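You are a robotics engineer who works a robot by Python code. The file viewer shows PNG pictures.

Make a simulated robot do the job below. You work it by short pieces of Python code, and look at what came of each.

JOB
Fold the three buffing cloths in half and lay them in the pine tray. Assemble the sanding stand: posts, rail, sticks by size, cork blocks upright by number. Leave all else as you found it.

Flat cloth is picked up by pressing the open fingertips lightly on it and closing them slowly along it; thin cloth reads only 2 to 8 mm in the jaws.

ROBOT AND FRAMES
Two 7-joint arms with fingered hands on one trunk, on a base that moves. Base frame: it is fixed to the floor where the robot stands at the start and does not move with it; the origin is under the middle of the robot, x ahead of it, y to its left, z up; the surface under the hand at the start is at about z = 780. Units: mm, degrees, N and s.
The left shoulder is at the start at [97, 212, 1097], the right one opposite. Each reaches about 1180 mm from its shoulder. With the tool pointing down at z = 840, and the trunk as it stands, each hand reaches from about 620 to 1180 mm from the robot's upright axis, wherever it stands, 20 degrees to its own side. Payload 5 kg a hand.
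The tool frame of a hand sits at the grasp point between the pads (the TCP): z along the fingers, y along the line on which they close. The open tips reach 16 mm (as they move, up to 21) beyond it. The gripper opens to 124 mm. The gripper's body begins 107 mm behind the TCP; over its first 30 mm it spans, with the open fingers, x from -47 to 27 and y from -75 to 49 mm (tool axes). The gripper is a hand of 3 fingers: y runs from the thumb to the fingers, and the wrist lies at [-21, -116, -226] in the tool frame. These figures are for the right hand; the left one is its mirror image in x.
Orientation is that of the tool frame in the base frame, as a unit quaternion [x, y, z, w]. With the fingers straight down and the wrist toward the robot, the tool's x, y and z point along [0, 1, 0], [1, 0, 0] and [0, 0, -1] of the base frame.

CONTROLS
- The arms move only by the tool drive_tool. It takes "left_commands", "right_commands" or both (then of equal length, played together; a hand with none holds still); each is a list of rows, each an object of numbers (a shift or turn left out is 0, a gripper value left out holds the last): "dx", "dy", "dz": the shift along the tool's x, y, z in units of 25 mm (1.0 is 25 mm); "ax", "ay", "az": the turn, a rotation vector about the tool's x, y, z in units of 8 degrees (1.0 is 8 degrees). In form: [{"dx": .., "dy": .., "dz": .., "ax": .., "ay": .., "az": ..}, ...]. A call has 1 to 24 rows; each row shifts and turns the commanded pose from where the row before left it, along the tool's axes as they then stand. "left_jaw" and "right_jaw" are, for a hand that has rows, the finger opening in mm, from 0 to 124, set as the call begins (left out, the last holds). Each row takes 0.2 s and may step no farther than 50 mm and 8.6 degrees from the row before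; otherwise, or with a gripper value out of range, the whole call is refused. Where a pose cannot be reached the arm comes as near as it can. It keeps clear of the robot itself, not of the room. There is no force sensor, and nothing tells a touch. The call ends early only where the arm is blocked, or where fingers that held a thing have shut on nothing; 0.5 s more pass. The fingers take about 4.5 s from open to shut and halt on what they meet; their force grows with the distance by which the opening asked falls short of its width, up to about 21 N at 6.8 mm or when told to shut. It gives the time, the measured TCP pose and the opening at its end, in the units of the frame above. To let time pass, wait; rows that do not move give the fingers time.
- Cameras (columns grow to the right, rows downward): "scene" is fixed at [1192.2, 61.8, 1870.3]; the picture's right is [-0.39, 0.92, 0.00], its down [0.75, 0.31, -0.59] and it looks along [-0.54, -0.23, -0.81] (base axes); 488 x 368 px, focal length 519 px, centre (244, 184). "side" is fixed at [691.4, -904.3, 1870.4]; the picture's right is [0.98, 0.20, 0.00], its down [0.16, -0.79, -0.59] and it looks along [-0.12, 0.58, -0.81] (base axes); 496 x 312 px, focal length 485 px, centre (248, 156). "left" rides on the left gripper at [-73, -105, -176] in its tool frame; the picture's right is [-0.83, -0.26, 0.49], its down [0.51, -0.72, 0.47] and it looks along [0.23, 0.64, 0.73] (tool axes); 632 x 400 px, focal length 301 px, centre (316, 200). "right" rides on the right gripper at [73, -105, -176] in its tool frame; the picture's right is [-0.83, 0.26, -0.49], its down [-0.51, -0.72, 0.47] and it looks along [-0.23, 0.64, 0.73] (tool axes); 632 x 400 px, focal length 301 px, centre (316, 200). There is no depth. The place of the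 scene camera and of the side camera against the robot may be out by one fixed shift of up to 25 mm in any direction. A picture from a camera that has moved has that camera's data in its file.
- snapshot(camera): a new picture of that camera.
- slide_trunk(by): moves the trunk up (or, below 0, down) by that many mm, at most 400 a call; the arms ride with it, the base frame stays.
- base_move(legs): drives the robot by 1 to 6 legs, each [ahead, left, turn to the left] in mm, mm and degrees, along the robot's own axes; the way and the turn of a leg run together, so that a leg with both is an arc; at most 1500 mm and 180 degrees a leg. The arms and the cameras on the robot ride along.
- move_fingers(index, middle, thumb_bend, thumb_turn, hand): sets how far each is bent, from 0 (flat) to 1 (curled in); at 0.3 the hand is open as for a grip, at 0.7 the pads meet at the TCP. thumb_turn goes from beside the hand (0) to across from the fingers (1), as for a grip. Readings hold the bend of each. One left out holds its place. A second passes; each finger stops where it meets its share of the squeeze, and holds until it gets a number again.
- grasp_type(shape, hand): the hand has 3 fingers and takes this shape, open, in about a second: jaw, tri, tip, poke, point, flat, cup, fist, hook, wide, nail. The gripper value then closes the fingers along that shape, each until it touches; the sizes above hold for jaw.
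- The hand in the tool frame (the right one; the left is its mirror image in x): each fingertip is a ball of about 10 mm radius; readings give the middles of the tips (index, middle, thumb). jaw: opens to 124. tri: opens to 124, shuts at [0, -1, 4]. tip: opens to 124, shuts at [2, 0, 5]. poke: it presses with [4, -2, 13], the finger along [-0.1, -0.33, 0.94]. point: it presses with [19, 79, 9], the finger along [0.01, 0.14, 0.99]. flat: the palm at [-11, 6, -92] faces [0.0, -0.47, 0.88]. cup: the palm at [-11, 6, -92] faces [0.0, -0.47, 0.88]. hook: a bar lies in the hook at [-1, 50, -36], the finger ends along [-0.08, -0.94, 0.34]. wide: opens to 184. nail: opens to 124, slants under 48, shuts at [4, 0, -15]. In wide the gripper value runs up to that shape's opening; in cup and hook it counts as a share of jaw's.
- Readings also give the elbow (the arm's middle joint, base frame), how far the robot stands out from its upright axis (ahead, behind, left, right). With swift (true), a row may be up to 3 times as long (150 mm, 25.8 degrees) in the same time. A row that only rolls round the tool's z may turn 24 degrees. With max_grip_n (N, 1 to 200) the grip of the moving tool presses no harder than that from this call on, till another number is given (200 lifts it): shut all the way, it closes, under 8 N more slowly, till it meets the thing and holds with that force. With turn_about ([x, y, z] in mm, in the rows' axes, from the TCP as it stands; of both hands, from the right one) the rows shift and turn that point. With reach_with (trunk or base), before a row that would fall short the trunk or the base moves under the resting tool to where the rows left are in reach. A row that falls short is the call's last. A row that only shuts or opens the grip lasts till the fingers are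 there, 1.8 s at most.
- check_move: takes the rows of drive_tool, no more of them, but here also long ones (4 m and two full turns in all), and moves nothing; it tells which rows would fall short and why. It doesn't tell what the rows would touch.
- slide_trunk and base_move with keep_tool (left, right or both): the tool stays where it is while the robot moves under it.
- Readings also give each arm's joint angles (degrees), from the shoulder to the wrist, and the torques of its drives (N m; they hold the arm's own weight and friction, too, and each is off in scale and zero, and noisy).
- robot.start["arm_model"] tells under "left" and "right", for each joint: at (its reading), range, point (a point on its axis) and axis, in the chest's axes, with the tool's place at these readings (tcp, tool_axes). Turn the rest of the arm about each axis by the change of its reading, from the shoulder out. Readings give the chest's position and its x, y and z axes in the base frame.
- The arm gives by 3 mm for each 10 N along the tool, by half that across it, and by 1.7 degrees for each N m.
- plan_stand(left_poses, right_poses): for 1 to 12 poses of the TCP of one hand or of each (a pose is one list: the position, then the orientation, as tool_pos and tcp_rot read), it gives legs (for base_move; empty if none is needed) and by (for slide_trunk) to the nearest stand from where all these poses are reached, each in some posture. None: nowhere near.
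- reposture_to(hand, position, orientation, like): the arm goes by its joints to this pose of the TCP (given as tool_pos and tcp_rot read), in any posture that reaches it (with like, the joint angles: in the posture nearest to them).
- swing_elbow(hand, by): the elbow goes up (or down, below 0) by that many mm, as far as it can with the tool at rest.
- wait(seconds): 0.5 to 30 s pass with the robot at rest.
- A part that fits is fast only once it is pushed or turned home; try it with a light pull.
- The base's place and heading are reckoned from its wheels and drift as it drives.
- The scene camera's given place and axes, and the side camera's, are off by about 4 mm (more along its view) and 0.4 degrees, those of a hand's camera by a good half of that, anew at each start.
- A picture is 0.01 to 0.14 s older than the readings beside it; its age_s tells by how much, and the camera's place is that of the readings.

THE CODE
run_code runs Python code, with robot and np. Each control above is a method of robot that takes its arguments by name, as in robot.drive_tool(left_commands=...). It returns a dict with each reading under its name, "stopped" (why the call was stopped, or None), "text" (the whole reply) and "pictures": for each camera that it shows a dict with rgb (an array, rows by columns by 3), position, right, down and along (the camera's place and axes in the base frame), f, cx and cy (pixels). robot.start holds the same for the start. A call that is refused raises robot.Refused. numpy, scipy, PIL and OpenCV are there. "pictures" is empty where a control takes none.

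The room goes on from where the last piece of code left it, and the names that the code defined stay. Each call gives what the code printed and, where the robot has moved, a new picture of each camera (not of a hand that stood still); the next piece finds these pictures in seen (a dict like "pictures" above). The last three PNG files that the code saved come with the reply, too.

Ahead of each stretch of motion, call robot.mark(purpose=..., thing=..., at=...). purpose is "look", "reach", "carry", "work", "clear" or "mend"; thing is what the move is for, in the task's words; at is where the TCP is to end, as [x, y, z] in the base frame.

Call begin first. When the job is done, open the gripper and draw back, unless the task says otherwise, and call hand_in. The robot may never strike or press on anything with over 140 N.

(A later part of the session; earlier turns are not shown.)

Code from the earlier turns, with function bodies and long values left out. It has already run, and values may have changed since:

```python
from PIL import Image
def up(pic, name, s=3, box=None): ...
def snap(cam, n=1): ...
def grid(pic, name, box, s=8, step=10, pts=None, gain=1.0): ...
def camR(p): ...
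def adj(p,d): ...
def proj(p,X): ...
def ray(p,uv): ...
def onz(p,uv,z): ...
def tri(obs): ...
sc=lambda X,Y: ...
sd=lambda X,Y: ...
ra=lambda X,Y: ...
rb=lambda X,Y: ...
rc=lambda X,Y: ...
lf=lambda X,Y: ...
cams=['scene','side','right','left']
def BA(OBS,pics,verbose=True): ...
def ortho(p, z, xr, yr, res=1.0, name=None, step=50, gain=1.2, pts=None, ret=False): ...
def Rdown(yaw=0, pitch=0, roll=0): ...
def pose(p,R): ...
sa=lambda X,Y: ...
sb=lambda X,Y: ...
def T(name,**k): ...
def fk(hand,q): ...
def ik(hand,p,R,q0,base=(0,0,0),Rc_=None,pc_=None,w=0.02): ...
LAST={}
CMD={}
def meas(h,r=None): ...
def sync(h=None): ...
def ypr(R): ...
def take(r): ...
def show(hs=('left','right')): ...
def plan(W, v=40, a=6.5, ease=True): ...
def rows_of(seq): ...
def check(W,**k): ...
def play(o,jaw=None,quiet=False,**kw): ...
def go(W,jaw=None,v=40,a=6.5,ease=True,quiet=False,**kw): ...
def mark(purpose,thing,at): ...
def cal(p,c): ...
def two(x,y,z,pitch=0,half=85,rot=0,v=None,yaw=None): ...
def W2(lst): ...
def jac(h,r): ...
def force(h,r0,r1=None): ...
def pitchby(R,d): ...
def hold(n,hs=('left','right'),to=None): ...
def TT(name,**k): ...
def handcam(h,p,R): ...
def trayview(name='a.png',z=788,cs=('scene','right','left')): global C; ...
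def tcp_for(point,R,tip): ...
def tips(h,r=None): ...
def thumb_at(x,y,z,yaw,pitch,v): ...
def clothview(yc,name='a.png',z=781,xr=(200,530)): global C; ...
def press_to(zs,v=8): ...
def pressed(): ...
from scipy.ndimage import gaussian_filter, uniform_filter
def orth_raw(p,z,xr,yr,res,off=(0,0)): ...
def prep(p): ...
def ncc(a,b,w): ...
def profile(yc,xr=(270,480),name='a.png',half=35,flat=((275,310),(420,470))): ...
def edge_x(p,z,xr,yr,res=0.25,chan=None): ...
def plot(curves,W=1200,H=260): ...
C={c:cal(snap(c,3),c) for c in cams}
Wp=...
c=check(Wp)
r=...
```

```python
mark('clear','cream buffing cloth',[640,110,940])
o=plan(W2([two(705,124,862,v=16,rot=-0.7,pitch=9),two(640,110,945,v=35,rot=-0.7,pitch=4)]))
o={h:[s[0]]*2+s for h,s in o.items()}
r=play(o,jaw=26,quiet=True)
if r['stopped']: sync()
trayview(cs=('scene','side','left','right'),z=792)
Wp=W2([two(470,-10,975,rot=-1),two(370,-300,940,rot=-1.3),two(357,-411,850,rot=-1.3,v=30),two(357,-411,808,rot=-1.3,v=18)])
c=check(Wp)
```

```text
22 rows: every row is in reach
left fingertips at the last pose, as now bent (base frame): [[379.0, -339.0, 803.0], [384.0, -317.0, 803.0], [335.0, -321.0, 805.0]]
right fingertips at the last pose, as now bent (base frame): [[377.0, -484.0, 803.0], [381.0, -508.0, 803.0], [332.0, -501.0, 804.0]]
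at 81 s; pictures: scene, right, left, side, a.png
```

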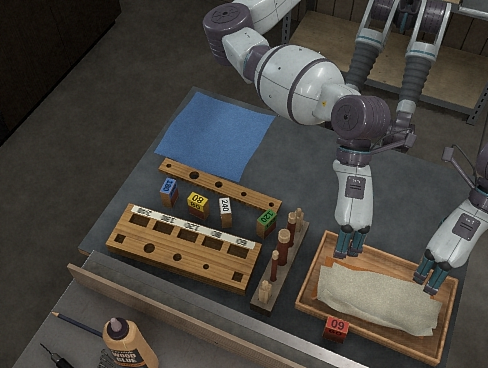

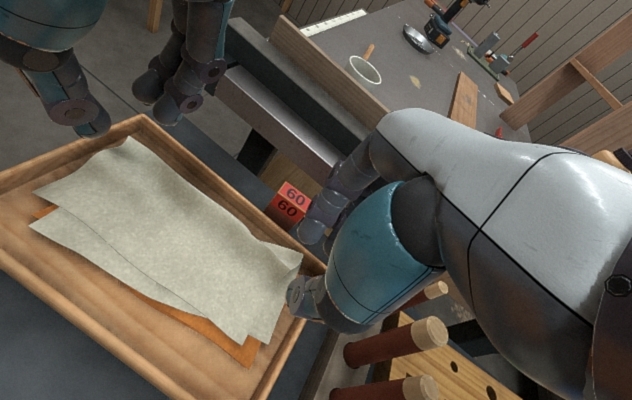

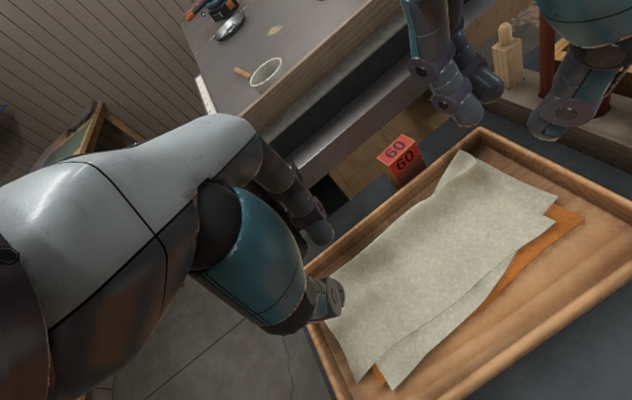

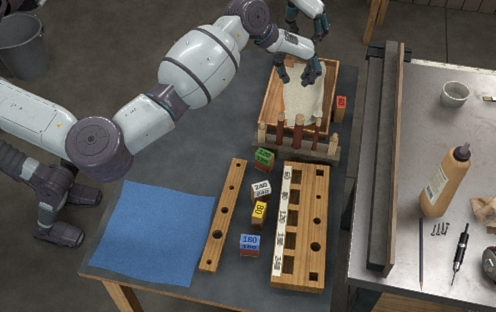

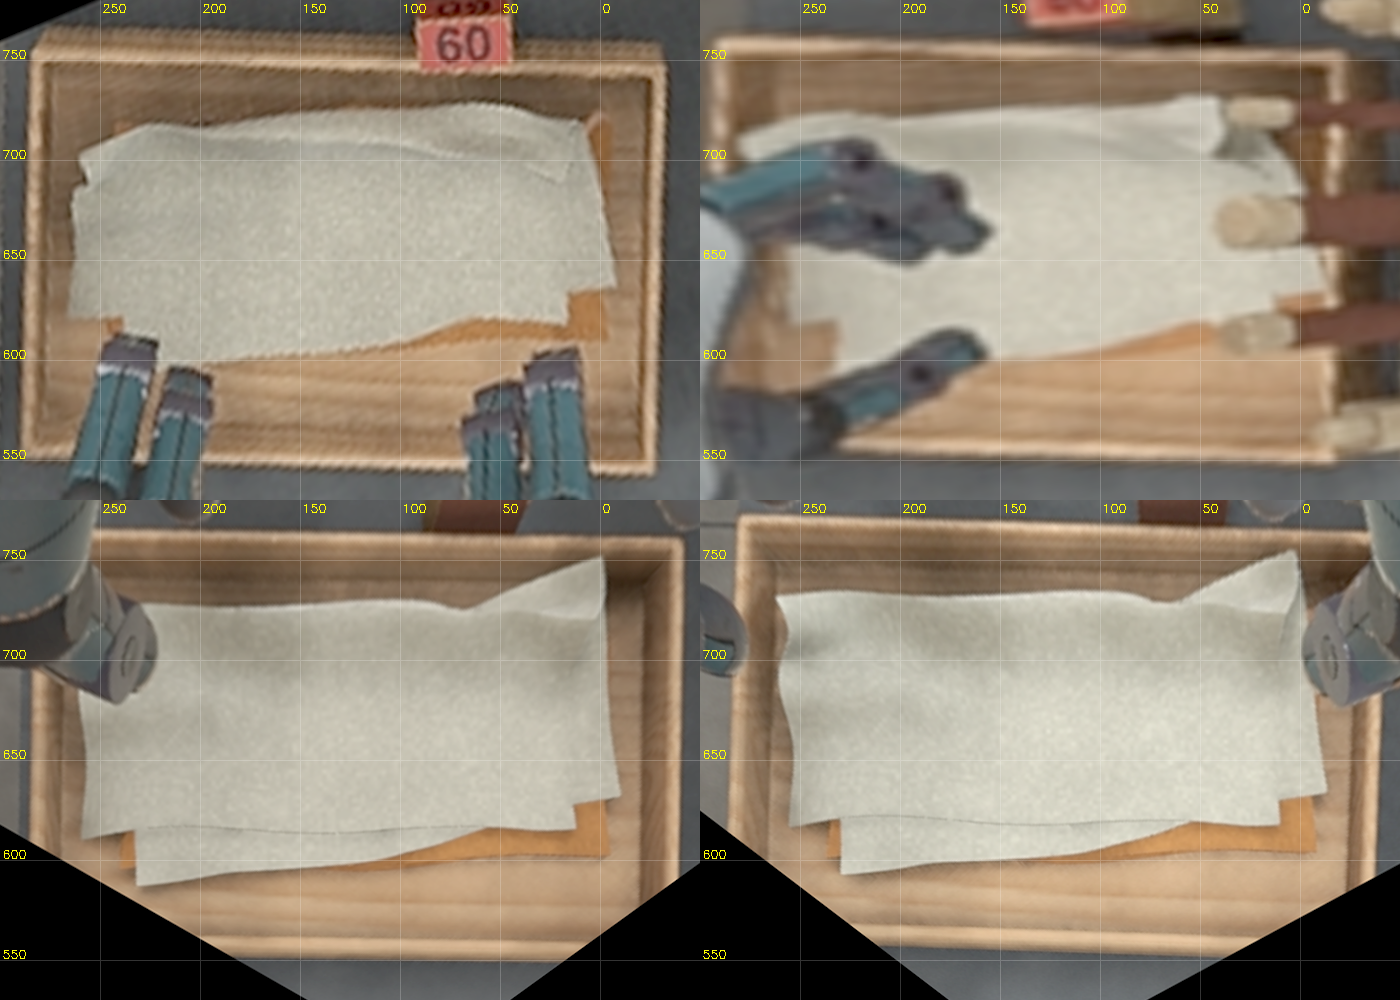

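```python
def hmap(A,B,xr,yr,zs,off=(0,0),res=0.7,w=13):
    prep(A);prep(B)
    V=np.array([gaussian_filter(ncc(orth_raw(A,z,xr,yr,res),orth_raw(B,z,xr,yr,res,off),w),2) for z in zs])
    return zs[V.argmax(0)],V.max(0)
def best_off(A,B,z,xr,yr):
    prep(A);prep(B); a=orth_raw(A,z,xr,yr,0.7); sc_=[]
    for dx in np.arange(-8,8.1,0.5):
        for dy in np.arange(-10,10.1,0.5):
            b=orth_raw(B,z,xr,yr,0.7,(dx,dy)); sc_.append(((a*b).sum()/np.sqrt((a*a).sum()*(b*b).sum()),dx,dy))
    return max(sc_)
def trayheights():
    A=snap('left',6);B=snap('right',6)
    o=best_off(A,B,786,(565,590),(20,230)); print(o)
    H,Q=hmap(A,B,(570,750),(-20,270),np.arange(782,845,1.0),o[1:])
    print('y:   ',' '.join(f'{y:4d}' for y in range(255,-15,-20)))
    for x in range(740,575,-10):
        print(x,' ',' '.join((f'{H[int((750-x)/0.7),int((270-y)/0.7)]:4.0f}' if Q[int((750-x)/0.7),int((270-y)/0.7)]>0.5 else '   .') for y in range(255,-15,-20)))
    return A,B
A,B=trayheights()
grid(B,'a.png',(20,120,330,380),s=4,step=20,gain=1.0)
grid(A,'b.png',(300,130,600,400),s=4,step=20,gain=1.1)
grid(snap('scene',6),'c.png',(295,240,465,360),s=8,step=20,gain=1.0)
```

```text
(np.float32(0.76568216), np.float64(5.5), np.float64(-0.5))
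y:     255  235  215  195  175  155  135  115   95   75   55   35   15   -5
740      .  818  825  821  820  817  814  814  812  830  811  782  790  801
730    839  814  838  830  829  782  782  782  824  823  823  791  785  799
720    783  843  844  793  841  792  793  794  795  836  823  784  801  827
710    843    .  823  817  808  809  809  810  790  804  793  797  815  793
700      .    .  831  832  822  823  823  825  825  818    .  821  787  799
690      .    .  784  844  782  837  837  839  839  834    .  828    .  800
680    789  789  789  784  782  820    .  797  844  817    .  839  844  782
670    786  784  784  782  782  782  782    .    .    .    .    .    .  782
660    782  782  782  782  782  782  782  839    .  782    .    .  815  784
650    782  782  782  782  782  782  782    .  782    .    .    .  823  786
640    782  782  782  782  782  782  782  782  783    .    .    .    .  789
630    782  782  782  782  782  782  782    .    .    .    .    .  783  844
620    782  789  783  785  784  784  784    .    .    .  798    .  790  823
610    785  782  782  783  782  782  782  782    .    .    .    .    .  844
600    782  783  782  782  782  782    .    .    .    .    .    .    .    .
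590      .  784  786  782  784  786  782  782  782  787  782  783  792  799
580      .  814  782  782  785  782  807  813  817  824    .  831    .    .
at 81 s; pictures: a.png, b.png, c.png
```

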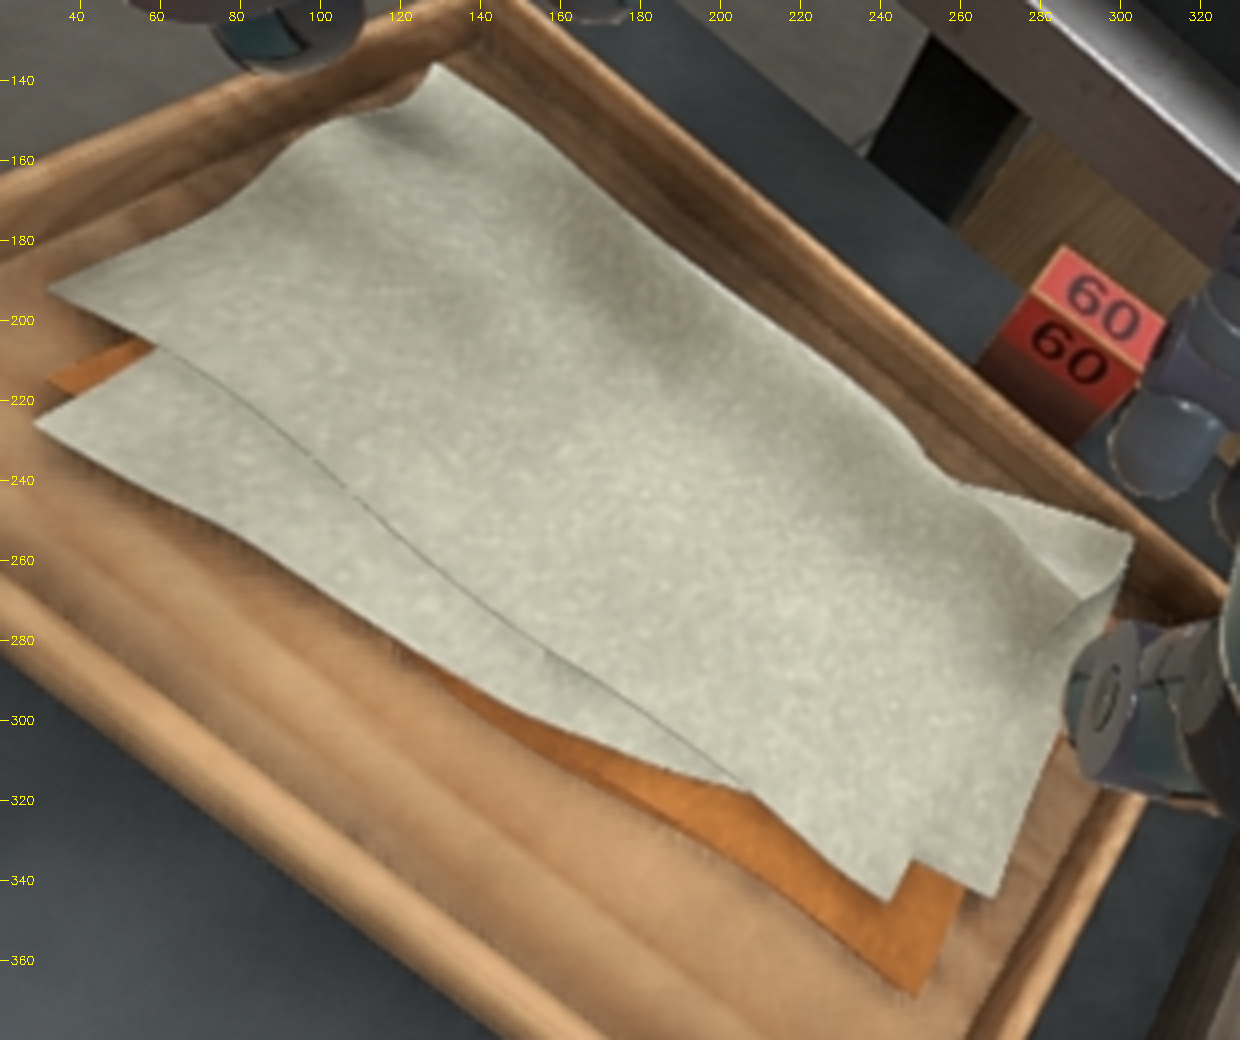

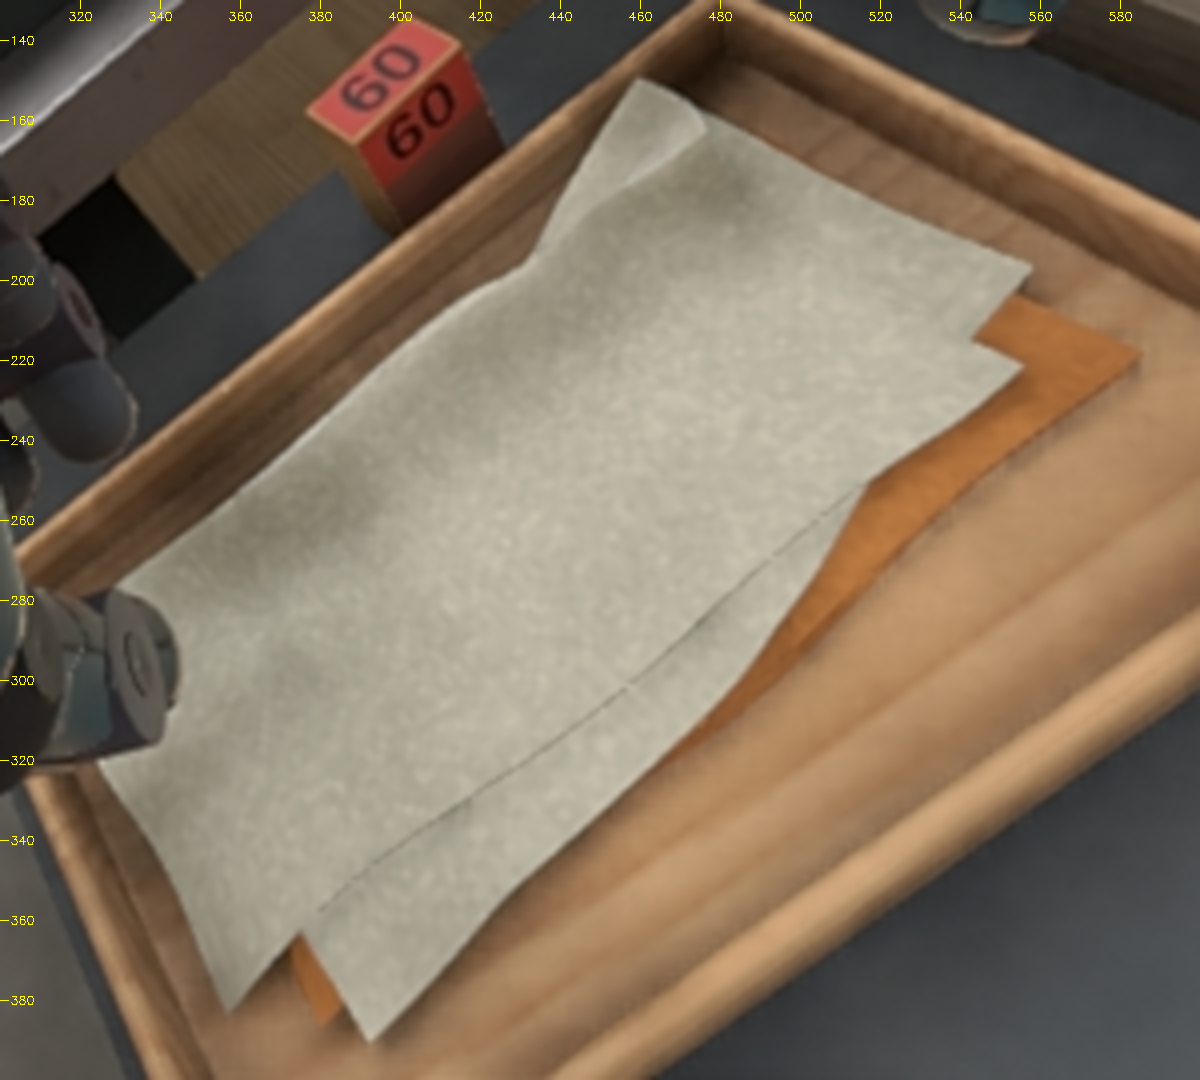

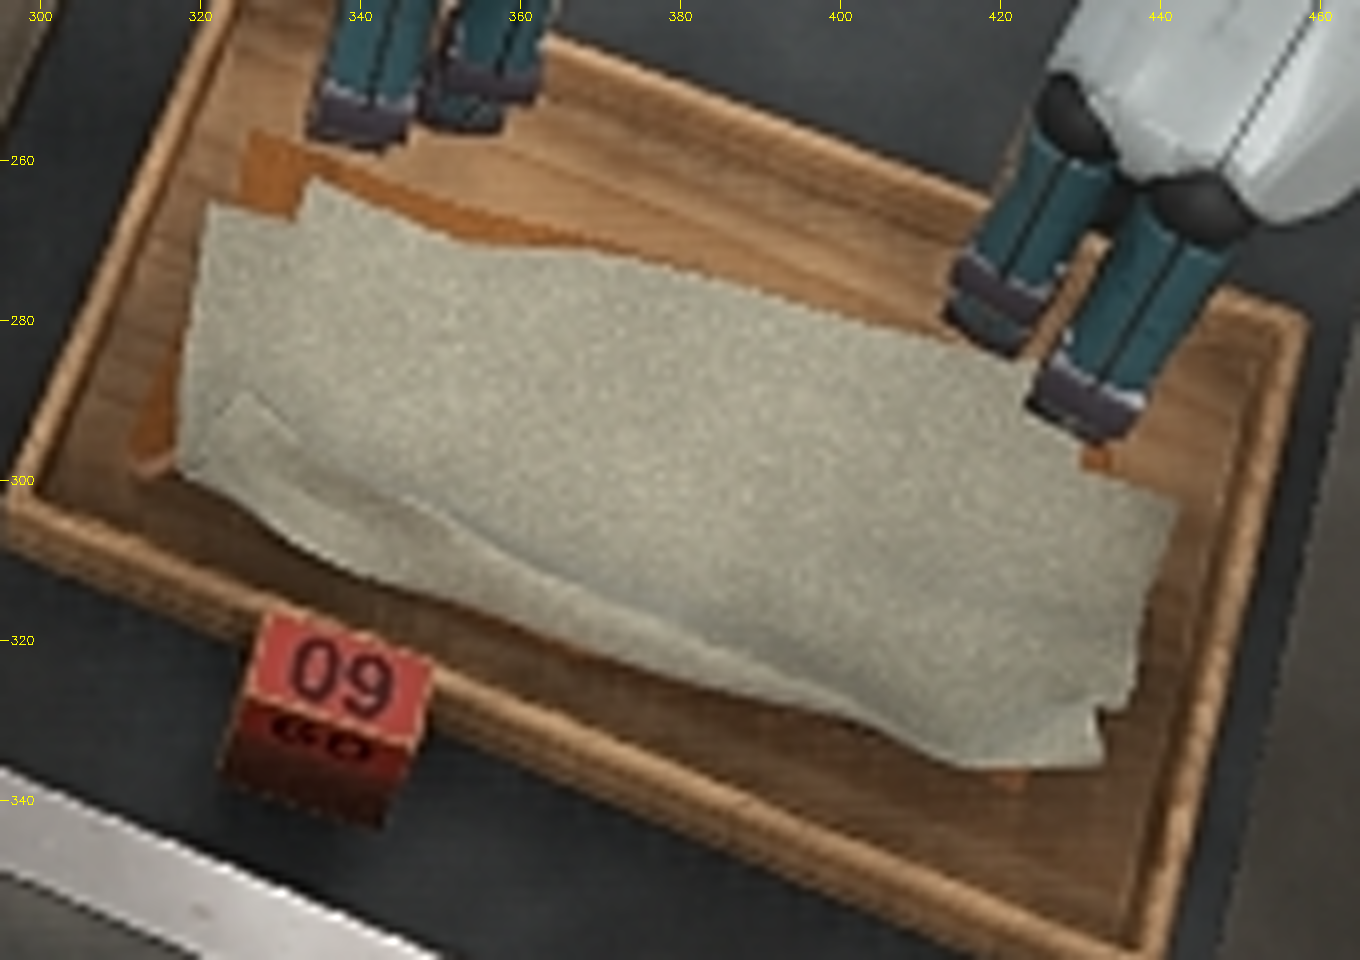

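```python
TT('right tip',scene=(325.7,289),left=(460,149.5))
TT('right tip2',scene=(325.7,289),right=(303,254))
TT('left tip',scene=(432.7,335.5),right=(129,135.5))
TT('top L corner',scene=(442,302.5),right=(32,192),left=(357,383.5))
TT('low L corner',right=(28.5,226),left=(393,390.5))
TT('top R corner',scene=(334.5,262),right=(241.5,345.5),left=(556,221.5))
TT('low R corner',scene=(321,265),right=(268.5,344.5),left=(558,197))
TT('orange R',scene=(326,256.3),right=(248.5,369),left=(585,218.5))
```

```text
right tip [713.8  22.  842. ] [ 0.7  0.6  0.4 -0.2]
right tip2 [714.1  16.6 845.7] [-1.6 -0.9 -0.7 -0.7]
left tip [716.3 250.3 814.7] [-2.9  0.4 -1.1 -0.9]
top L corner [618.2 263.2 778.3] [-2.4  1.2 -3.6  1.7 -1.3 -3.9]
low L corner [593.8 235.3 776.6] [-2.2  2.9 -2.3 -3.2]
top R corner [616.3  12.1 793. ] [-2.1 -1.3 -1.5  0.2 -0.7 -0.9]
low R corner [634.5 -12.8 788.2] [-1.6 -0.6 -1.9 -0.  -0.2 -1.2]
orange R [605.5  -8.6 784.6] [-1.2 -0.8 -1.1  0.3 -0.5 -0.7]
at 81 s; pictures: none, as the robot has not moved
```

```python
mark('mend','cream buffing cloth',[646,244,812])
Wp={'left':[thumb_at(622,245,860,-15,14,30),thumb_at(624,250,812,-15,16,15)],
    'right':[([672,10,885],Rdown(6,8),30),([682,8,846],Rdown(4,10),15)]}
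c=check(Wp)
r=go(Wp,jaw={'right':3})
if r['stopped']: sync()
print(tips('left'),tips('right'))
C={c:cal(snap(c,3),c) for c in cams}
im=[ortho(C[c],788,(530,780),(-50,300),0.5,None,ret=True,gain=1.2,pts=np.vstack([tips('left'),tips('right')])) for c in cams]
Image.fromarray(np.vstack([np.hstack(im[:2]),np.hstack(im[2:])])).save('a.png')
```

```text
8 rows: every row is in reach
left fingertips at the last pose, as now bent (base frame): [[666.0, 230.0, 824.0], [671.0, 253.0, 824.0], [624.0, 250.0, 813.0]]
right fingertips at the last pose, as now bent (base frame): [[705.0, 18.0, 845.0], [707.0, -6.0, 845.0], [659.0, 6.0, 838.0]]
t 82.8 stopped None base [-277.1, -39.9, 0.2] chest [-200.3, -39.1, 1108.7]
  left [645.5 244.1 822.4] ypr [-15.   16.    0.2] err [-0.2 -0.1 -0.2] w 27.0 tips [[-8.4, 23.8, 4.9], [15.0, 22.2, 5.3], [-0.3, -24.3, 2.6]] 
     q [98.3, 52.3, -61.6, 92.6, 52.0, -47.6, 27.4] tq [38.13, 9.08, 18.41, 5.78, -0.88, 1.43, -0.18] el [102.9, 532.9, 965.8] bend [0.62, 0.62, 0.61, 1.0]
  right [682.6   7.8 846.1] ypr [4.1 9.8 0.1] err [ 0.6 -0.2  0.1] w 3.8 tips [[7.4, 10.9, 5.4], [-16.1, 11.4, 5.1], [-0.1, -11.9, 2.4]] 
     q [114.1, 20.1, -78.0, 79.9, 38.7, -69.1, 59.7] tq [45.4, -0.2, 22.7, 4.82, -1.34, 0.94, 0.21] el [270.9, -381.1, 1012.1] bend [0.7, 0.69, 0.69, 1.0]
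[[666.7 229.7 824.2]
 [671.4 252.7 823.5]
 [623.6 249.7 813.2]] [[693.7  16.  842.6]
 [695.8  -7.4 843. ]
 [671.3   6.9 841.7]]
at 83 s; pictures: scene, right, left, side, a.png
```

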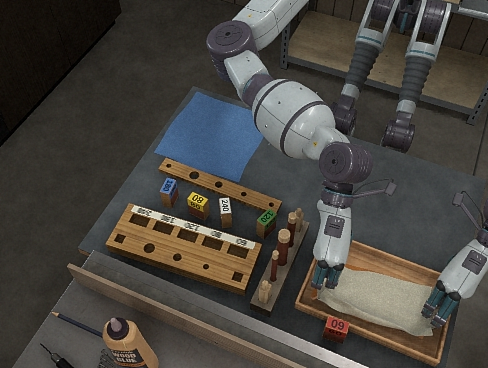

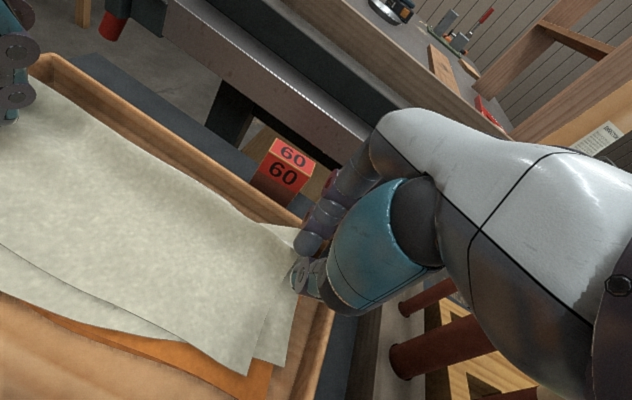

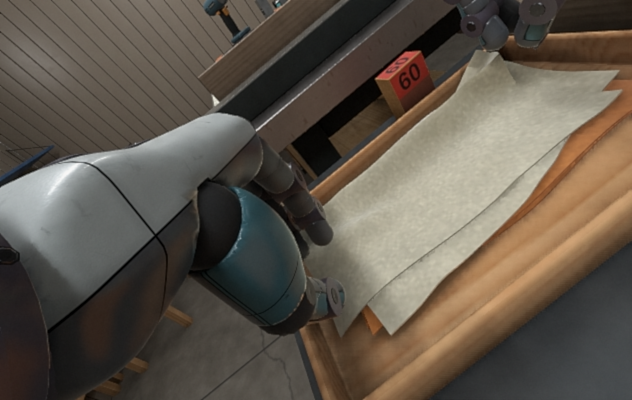

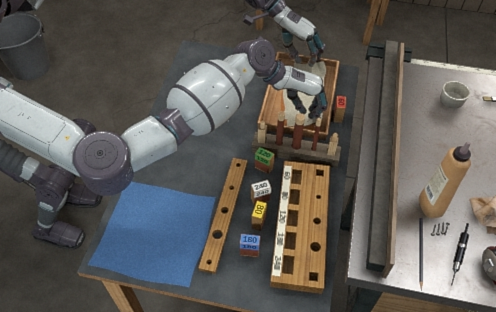

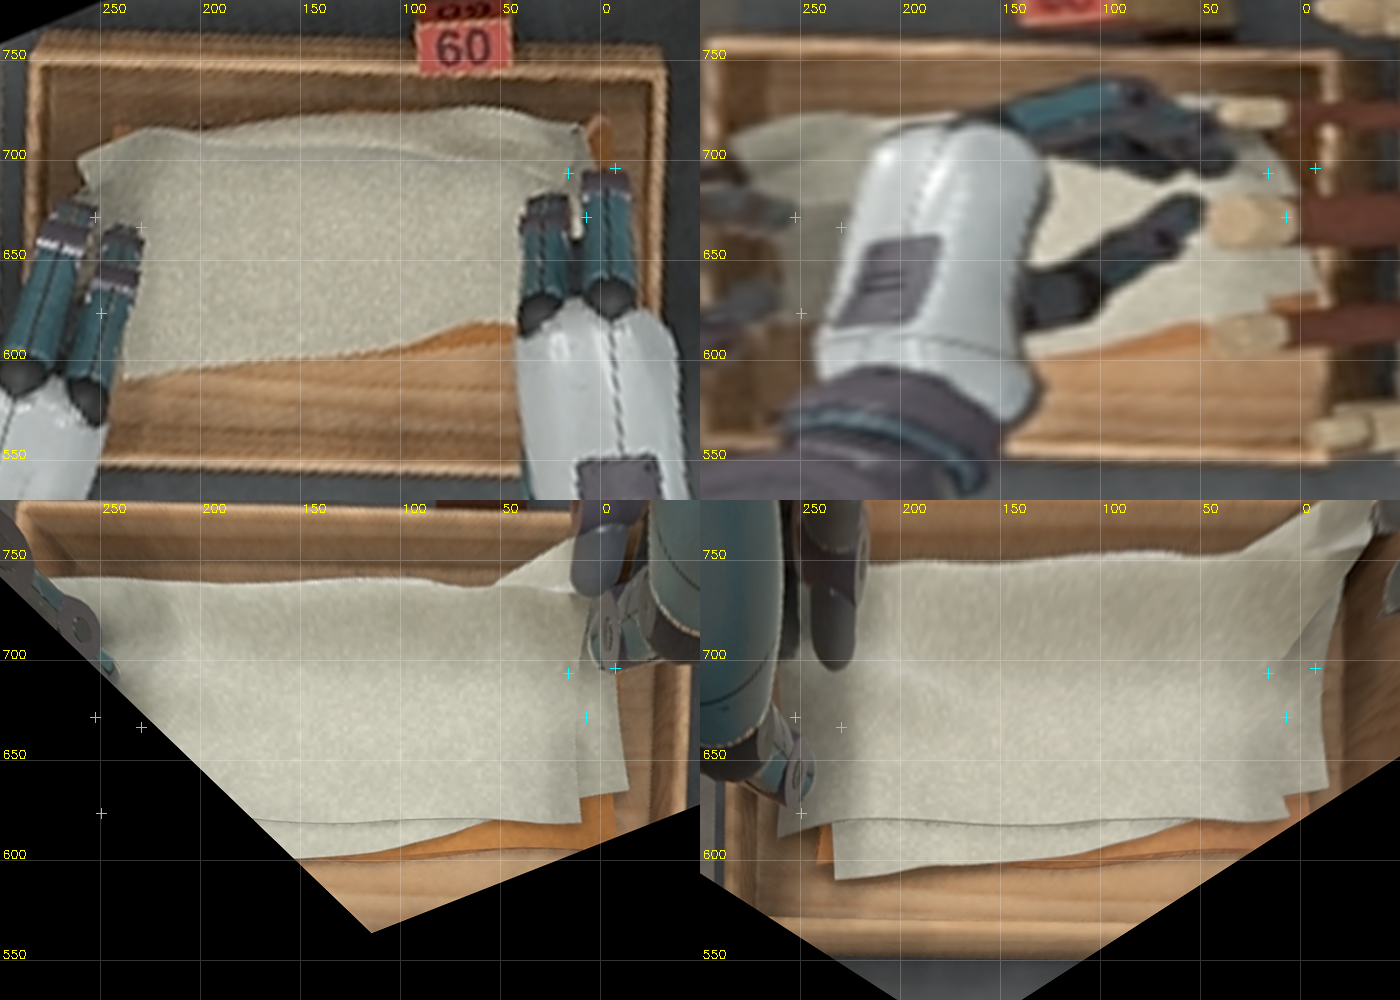

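```python
Wp={'left':[thumb_at(623,250,800,-15,16,8),thumb_at(612,248,800,-14,15,6),thumb_at(601,246,800,-13,14,6)],
    'right':[([700,8,841],Rdown(4,10),8),([714,8,831],Rdown(4,10),8),([720,8,821],Rdown(4,10),8)]}
r=go(Wp)
if r['stopped']: sync()
print(tips('left'),tips('right'))
trayview(cs=('scene','side','left','right'),z=790)
```

```text
t 84.9 stopped None base [-277.0, -39.9, 0.2] chest [-200.4, -39.1, 1107.6]
  left [622.9 240.4 810. ] ypr [-13.3  14.1   0.1] err [-0.3 -0.5  0.2] w 27.0 tips [[-8.4, 23.8, 4.9], [15.0, 22.2, 5.3], [0.7, -22.5, 2.7]] 
     q [97.8, 53.6, -62.7, 96.1, 49.5, -49.9, 32.3] tq [34.63, 9.26, 17.11, 4.69, -0.65, 0.99, -0.36] el [94.9, 540.0, 965.9] bend [0.62, 0.62, 0.61, 1.0]
  right [720.3   8.5 821.7] ypr [ 4.2  9.7 -0. ] err [0.3 0.5 0.7] w 3.8 tips [[7.4, 10.9, 5.4], [-16.1, 11.4, 5.1], [-0.1, -11.9, 2.4]] 
     q [113.6, 17.1, -78.6, 71.3, 39.1, -64.1, 56.5] tq [46.42, -0.25, 22.47, 5.15, -1.21, 1.01, 0.16] el [276.1, -355.0, 1005.1] bend [0.7, 0.69, 0.69, 1.0]
[[644.6 226.7 811. ]
 [648.6 249.8 810.3]
 [602.5 245.9 801.9]] [[731.4  16.7 818.2]
 [733.6  -6.7 818.6]
 [709.    7.6 817.3]]
at 85 s; pictures: scene, right, left, side, a.png
```

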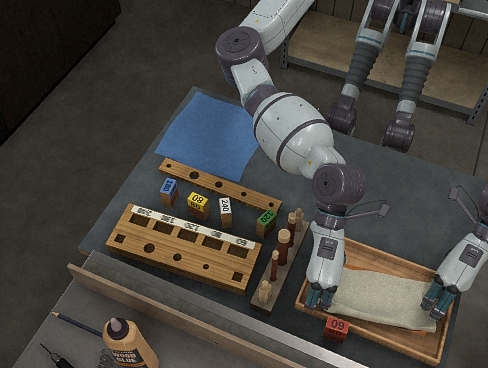

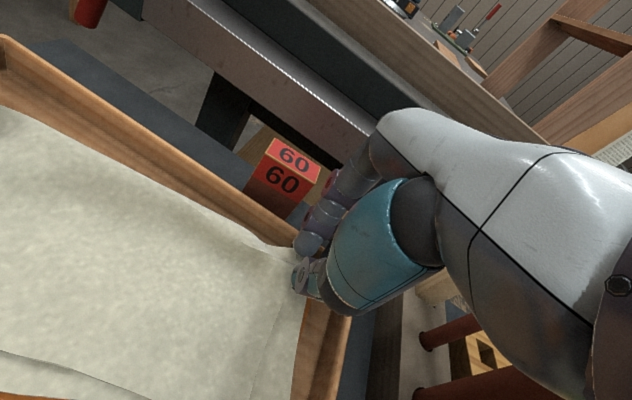

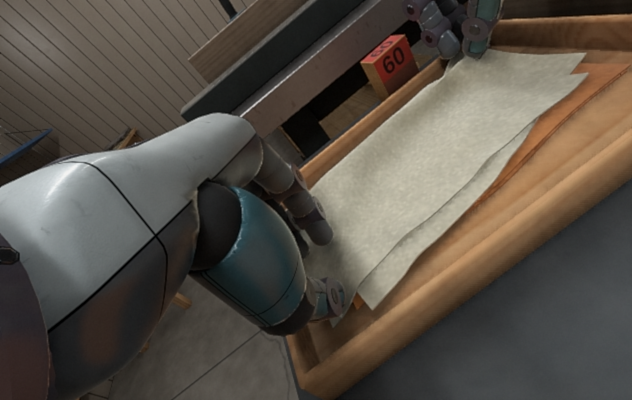

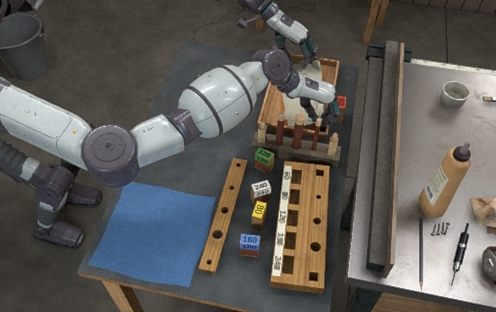

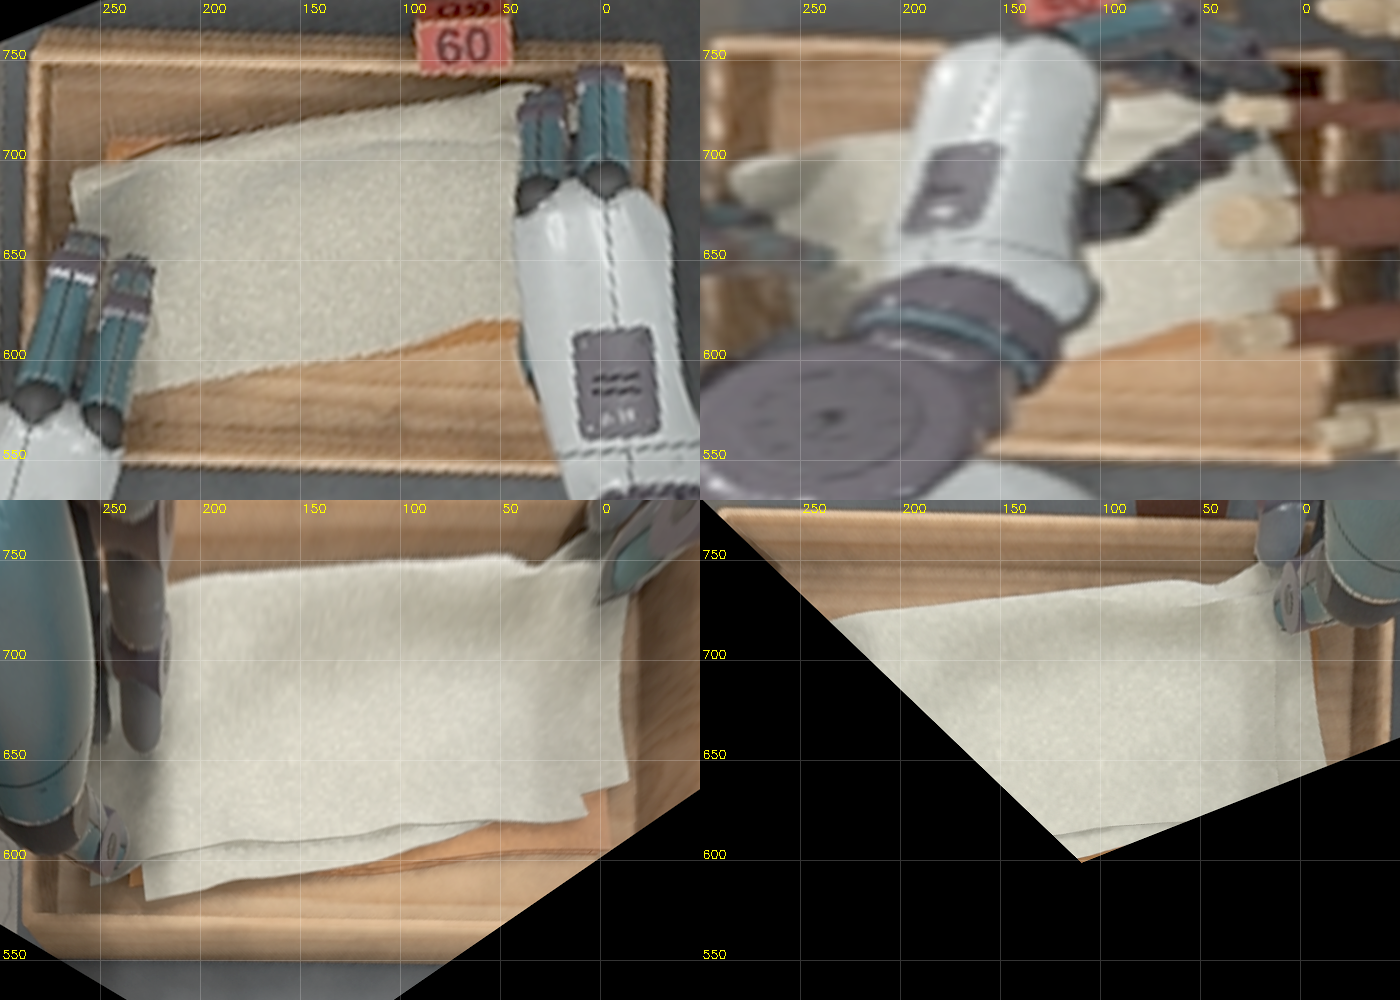

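```python
mark('clear','cream buffing cloth',[600,90,950])
Lw,Rw=two(590,95,955,pitch=3)
r=go({'left':[(CMD['left'][0]+[0,-3,40],Rdown(-13,12),18),Lw],'right':[(CMD['right'][0]+[-6,2,45],Rdown(6,9),18),Rw]},quiet=True)
if r['stopped']: sync()
trayview(cs=('scene','side','left','right'),z=790)
grid(snap('scene',6),'c.png',(295,240,465,360),s=8,step=20,gain=1.0)
```

```text
at 87 s; pictures: scene, right, left, side, a.png, c.png
```

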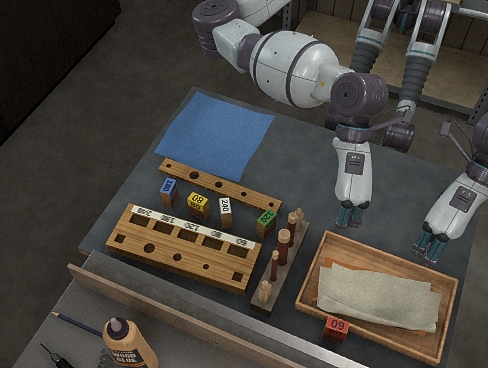

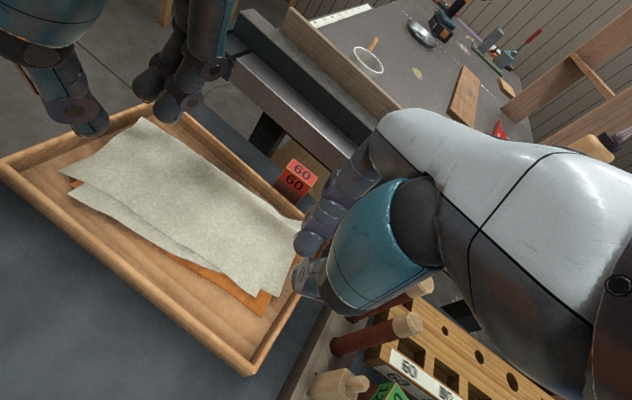

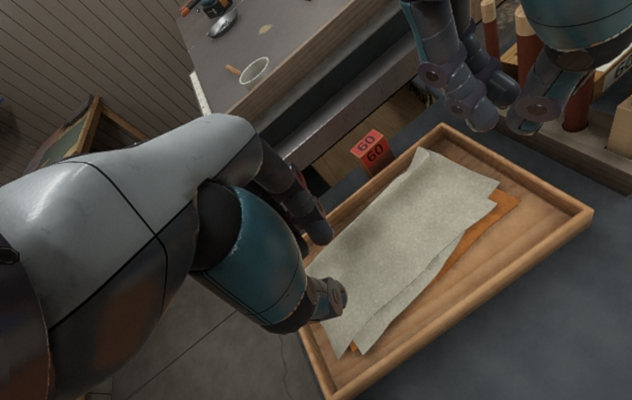

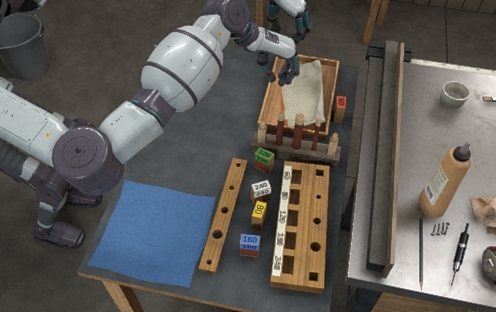

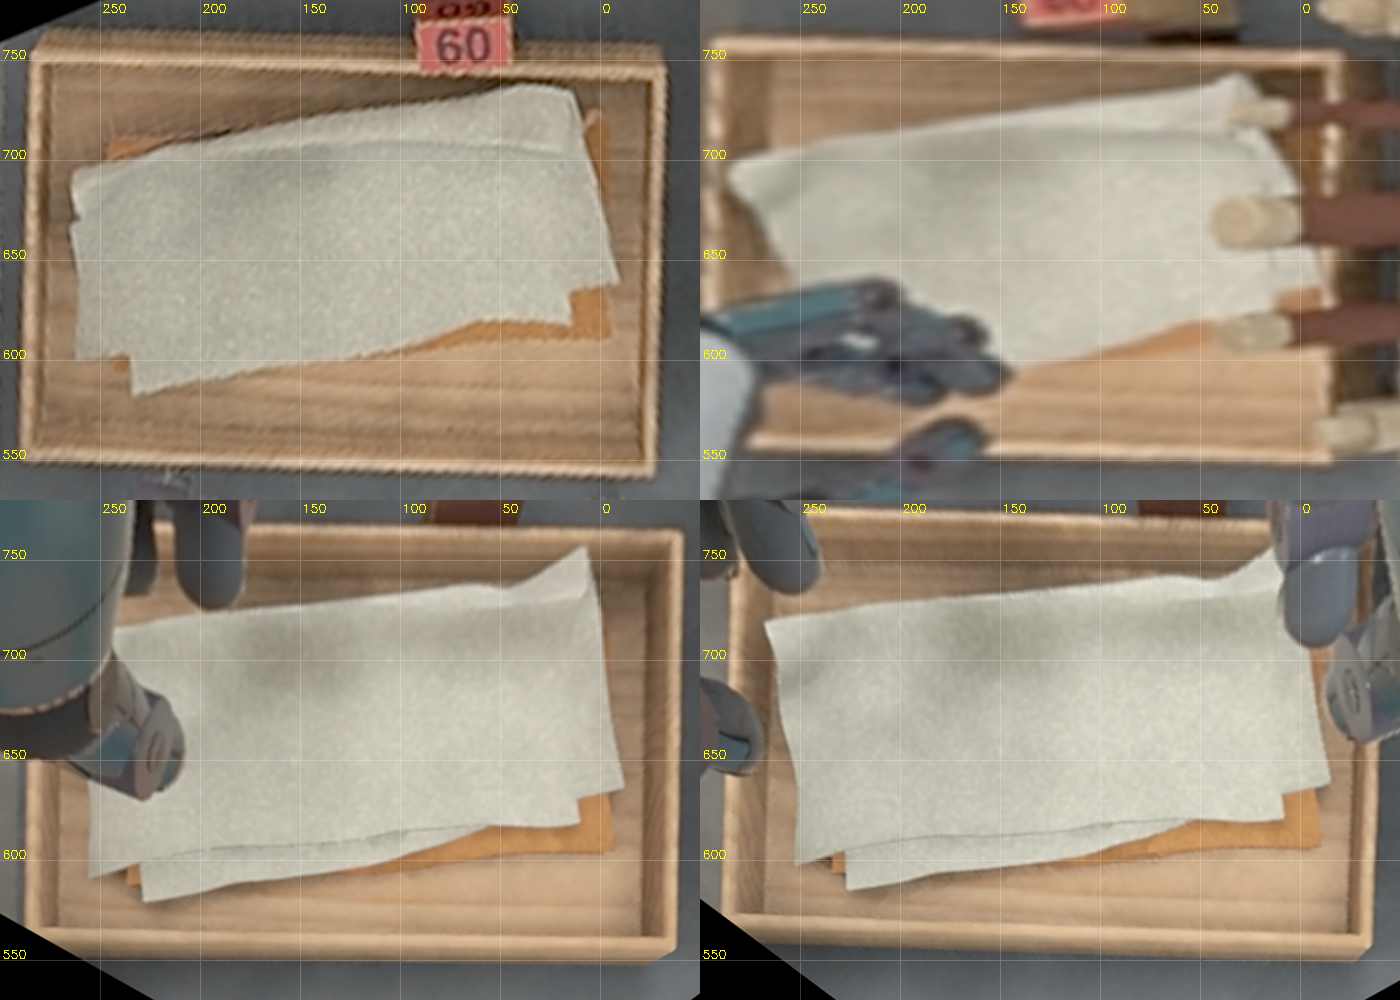

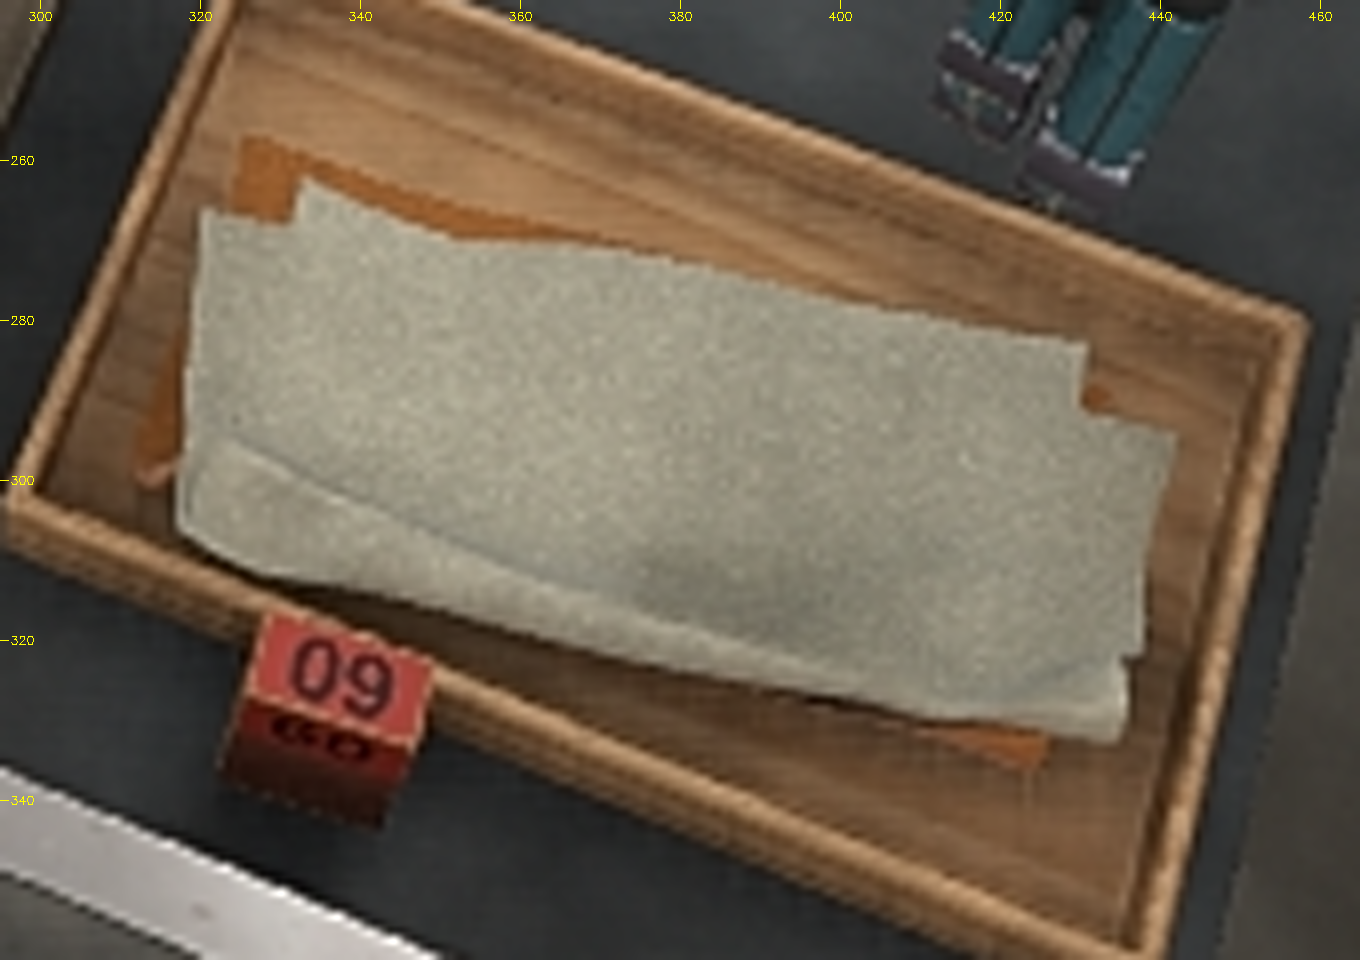

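```python
mark('reach','blue buffing cloth',[358,-411,797])
Wp=W2([two(450,-20,975,rot=-1),two(368,-310,930,rot=-1.3),two(358,-411,850,rot=-1.3,v=30),two(358,-411,808,rot=-1.3,v=18)])
r=go(Wp,jaw=52)
if r['stopped']: sync()
r0=LAST['r']; E0={h:meas(h)[0][2]-CMD[h][0][2] for h in('left','right')}
clothview(-405)
```

```text
t 91.9 stopped None base [-277.0, -39.9, 0.2] chest [-200.2, -39.2, 1107.5]
  left [ 360.2 -327.   807.9] ypr [-13.1   0.2   0.1] err [ 0.3 -1.  -0.1] w 47.8 tips [[-8.1, 35.9, 5.2], [14.6, 35.6, 5.6], [-0.4, -36.8, 3.8]] 
     q [112.9, 2.5, -85.8, 102.6, 41.1, -92.5, 82.8] tq [37.83, -4.03, 17.54, 3.1, -1.77, 0.36, -0.3] el [283.0, 160.1, 992.0] bend [0.53, 0.53, 0.54, 1.0]
  right [ 356.8 -496.5  807.7] ypr [11.  -0.2  0. ] err [ 0.7 -0.5 -0.3] w 51.9 tips [[8.0, 35.8, 5.5], [-16.3, 35.9, 4.7], [-1.5, -36.7, 2.6]] 
     q [99.8, 90.4, -72.4, 120.1, 70.6, -48.4, 25.9] tq [16.92, 10.82, 23.01, 3.59, -0.54, 1.06, 0.19] el [-147.9, -729.0, 1092.1] bend [0.53, 0.53, 0.53, 1.0]
at 92 s; pictures: scene, right, left, side, a.png
```

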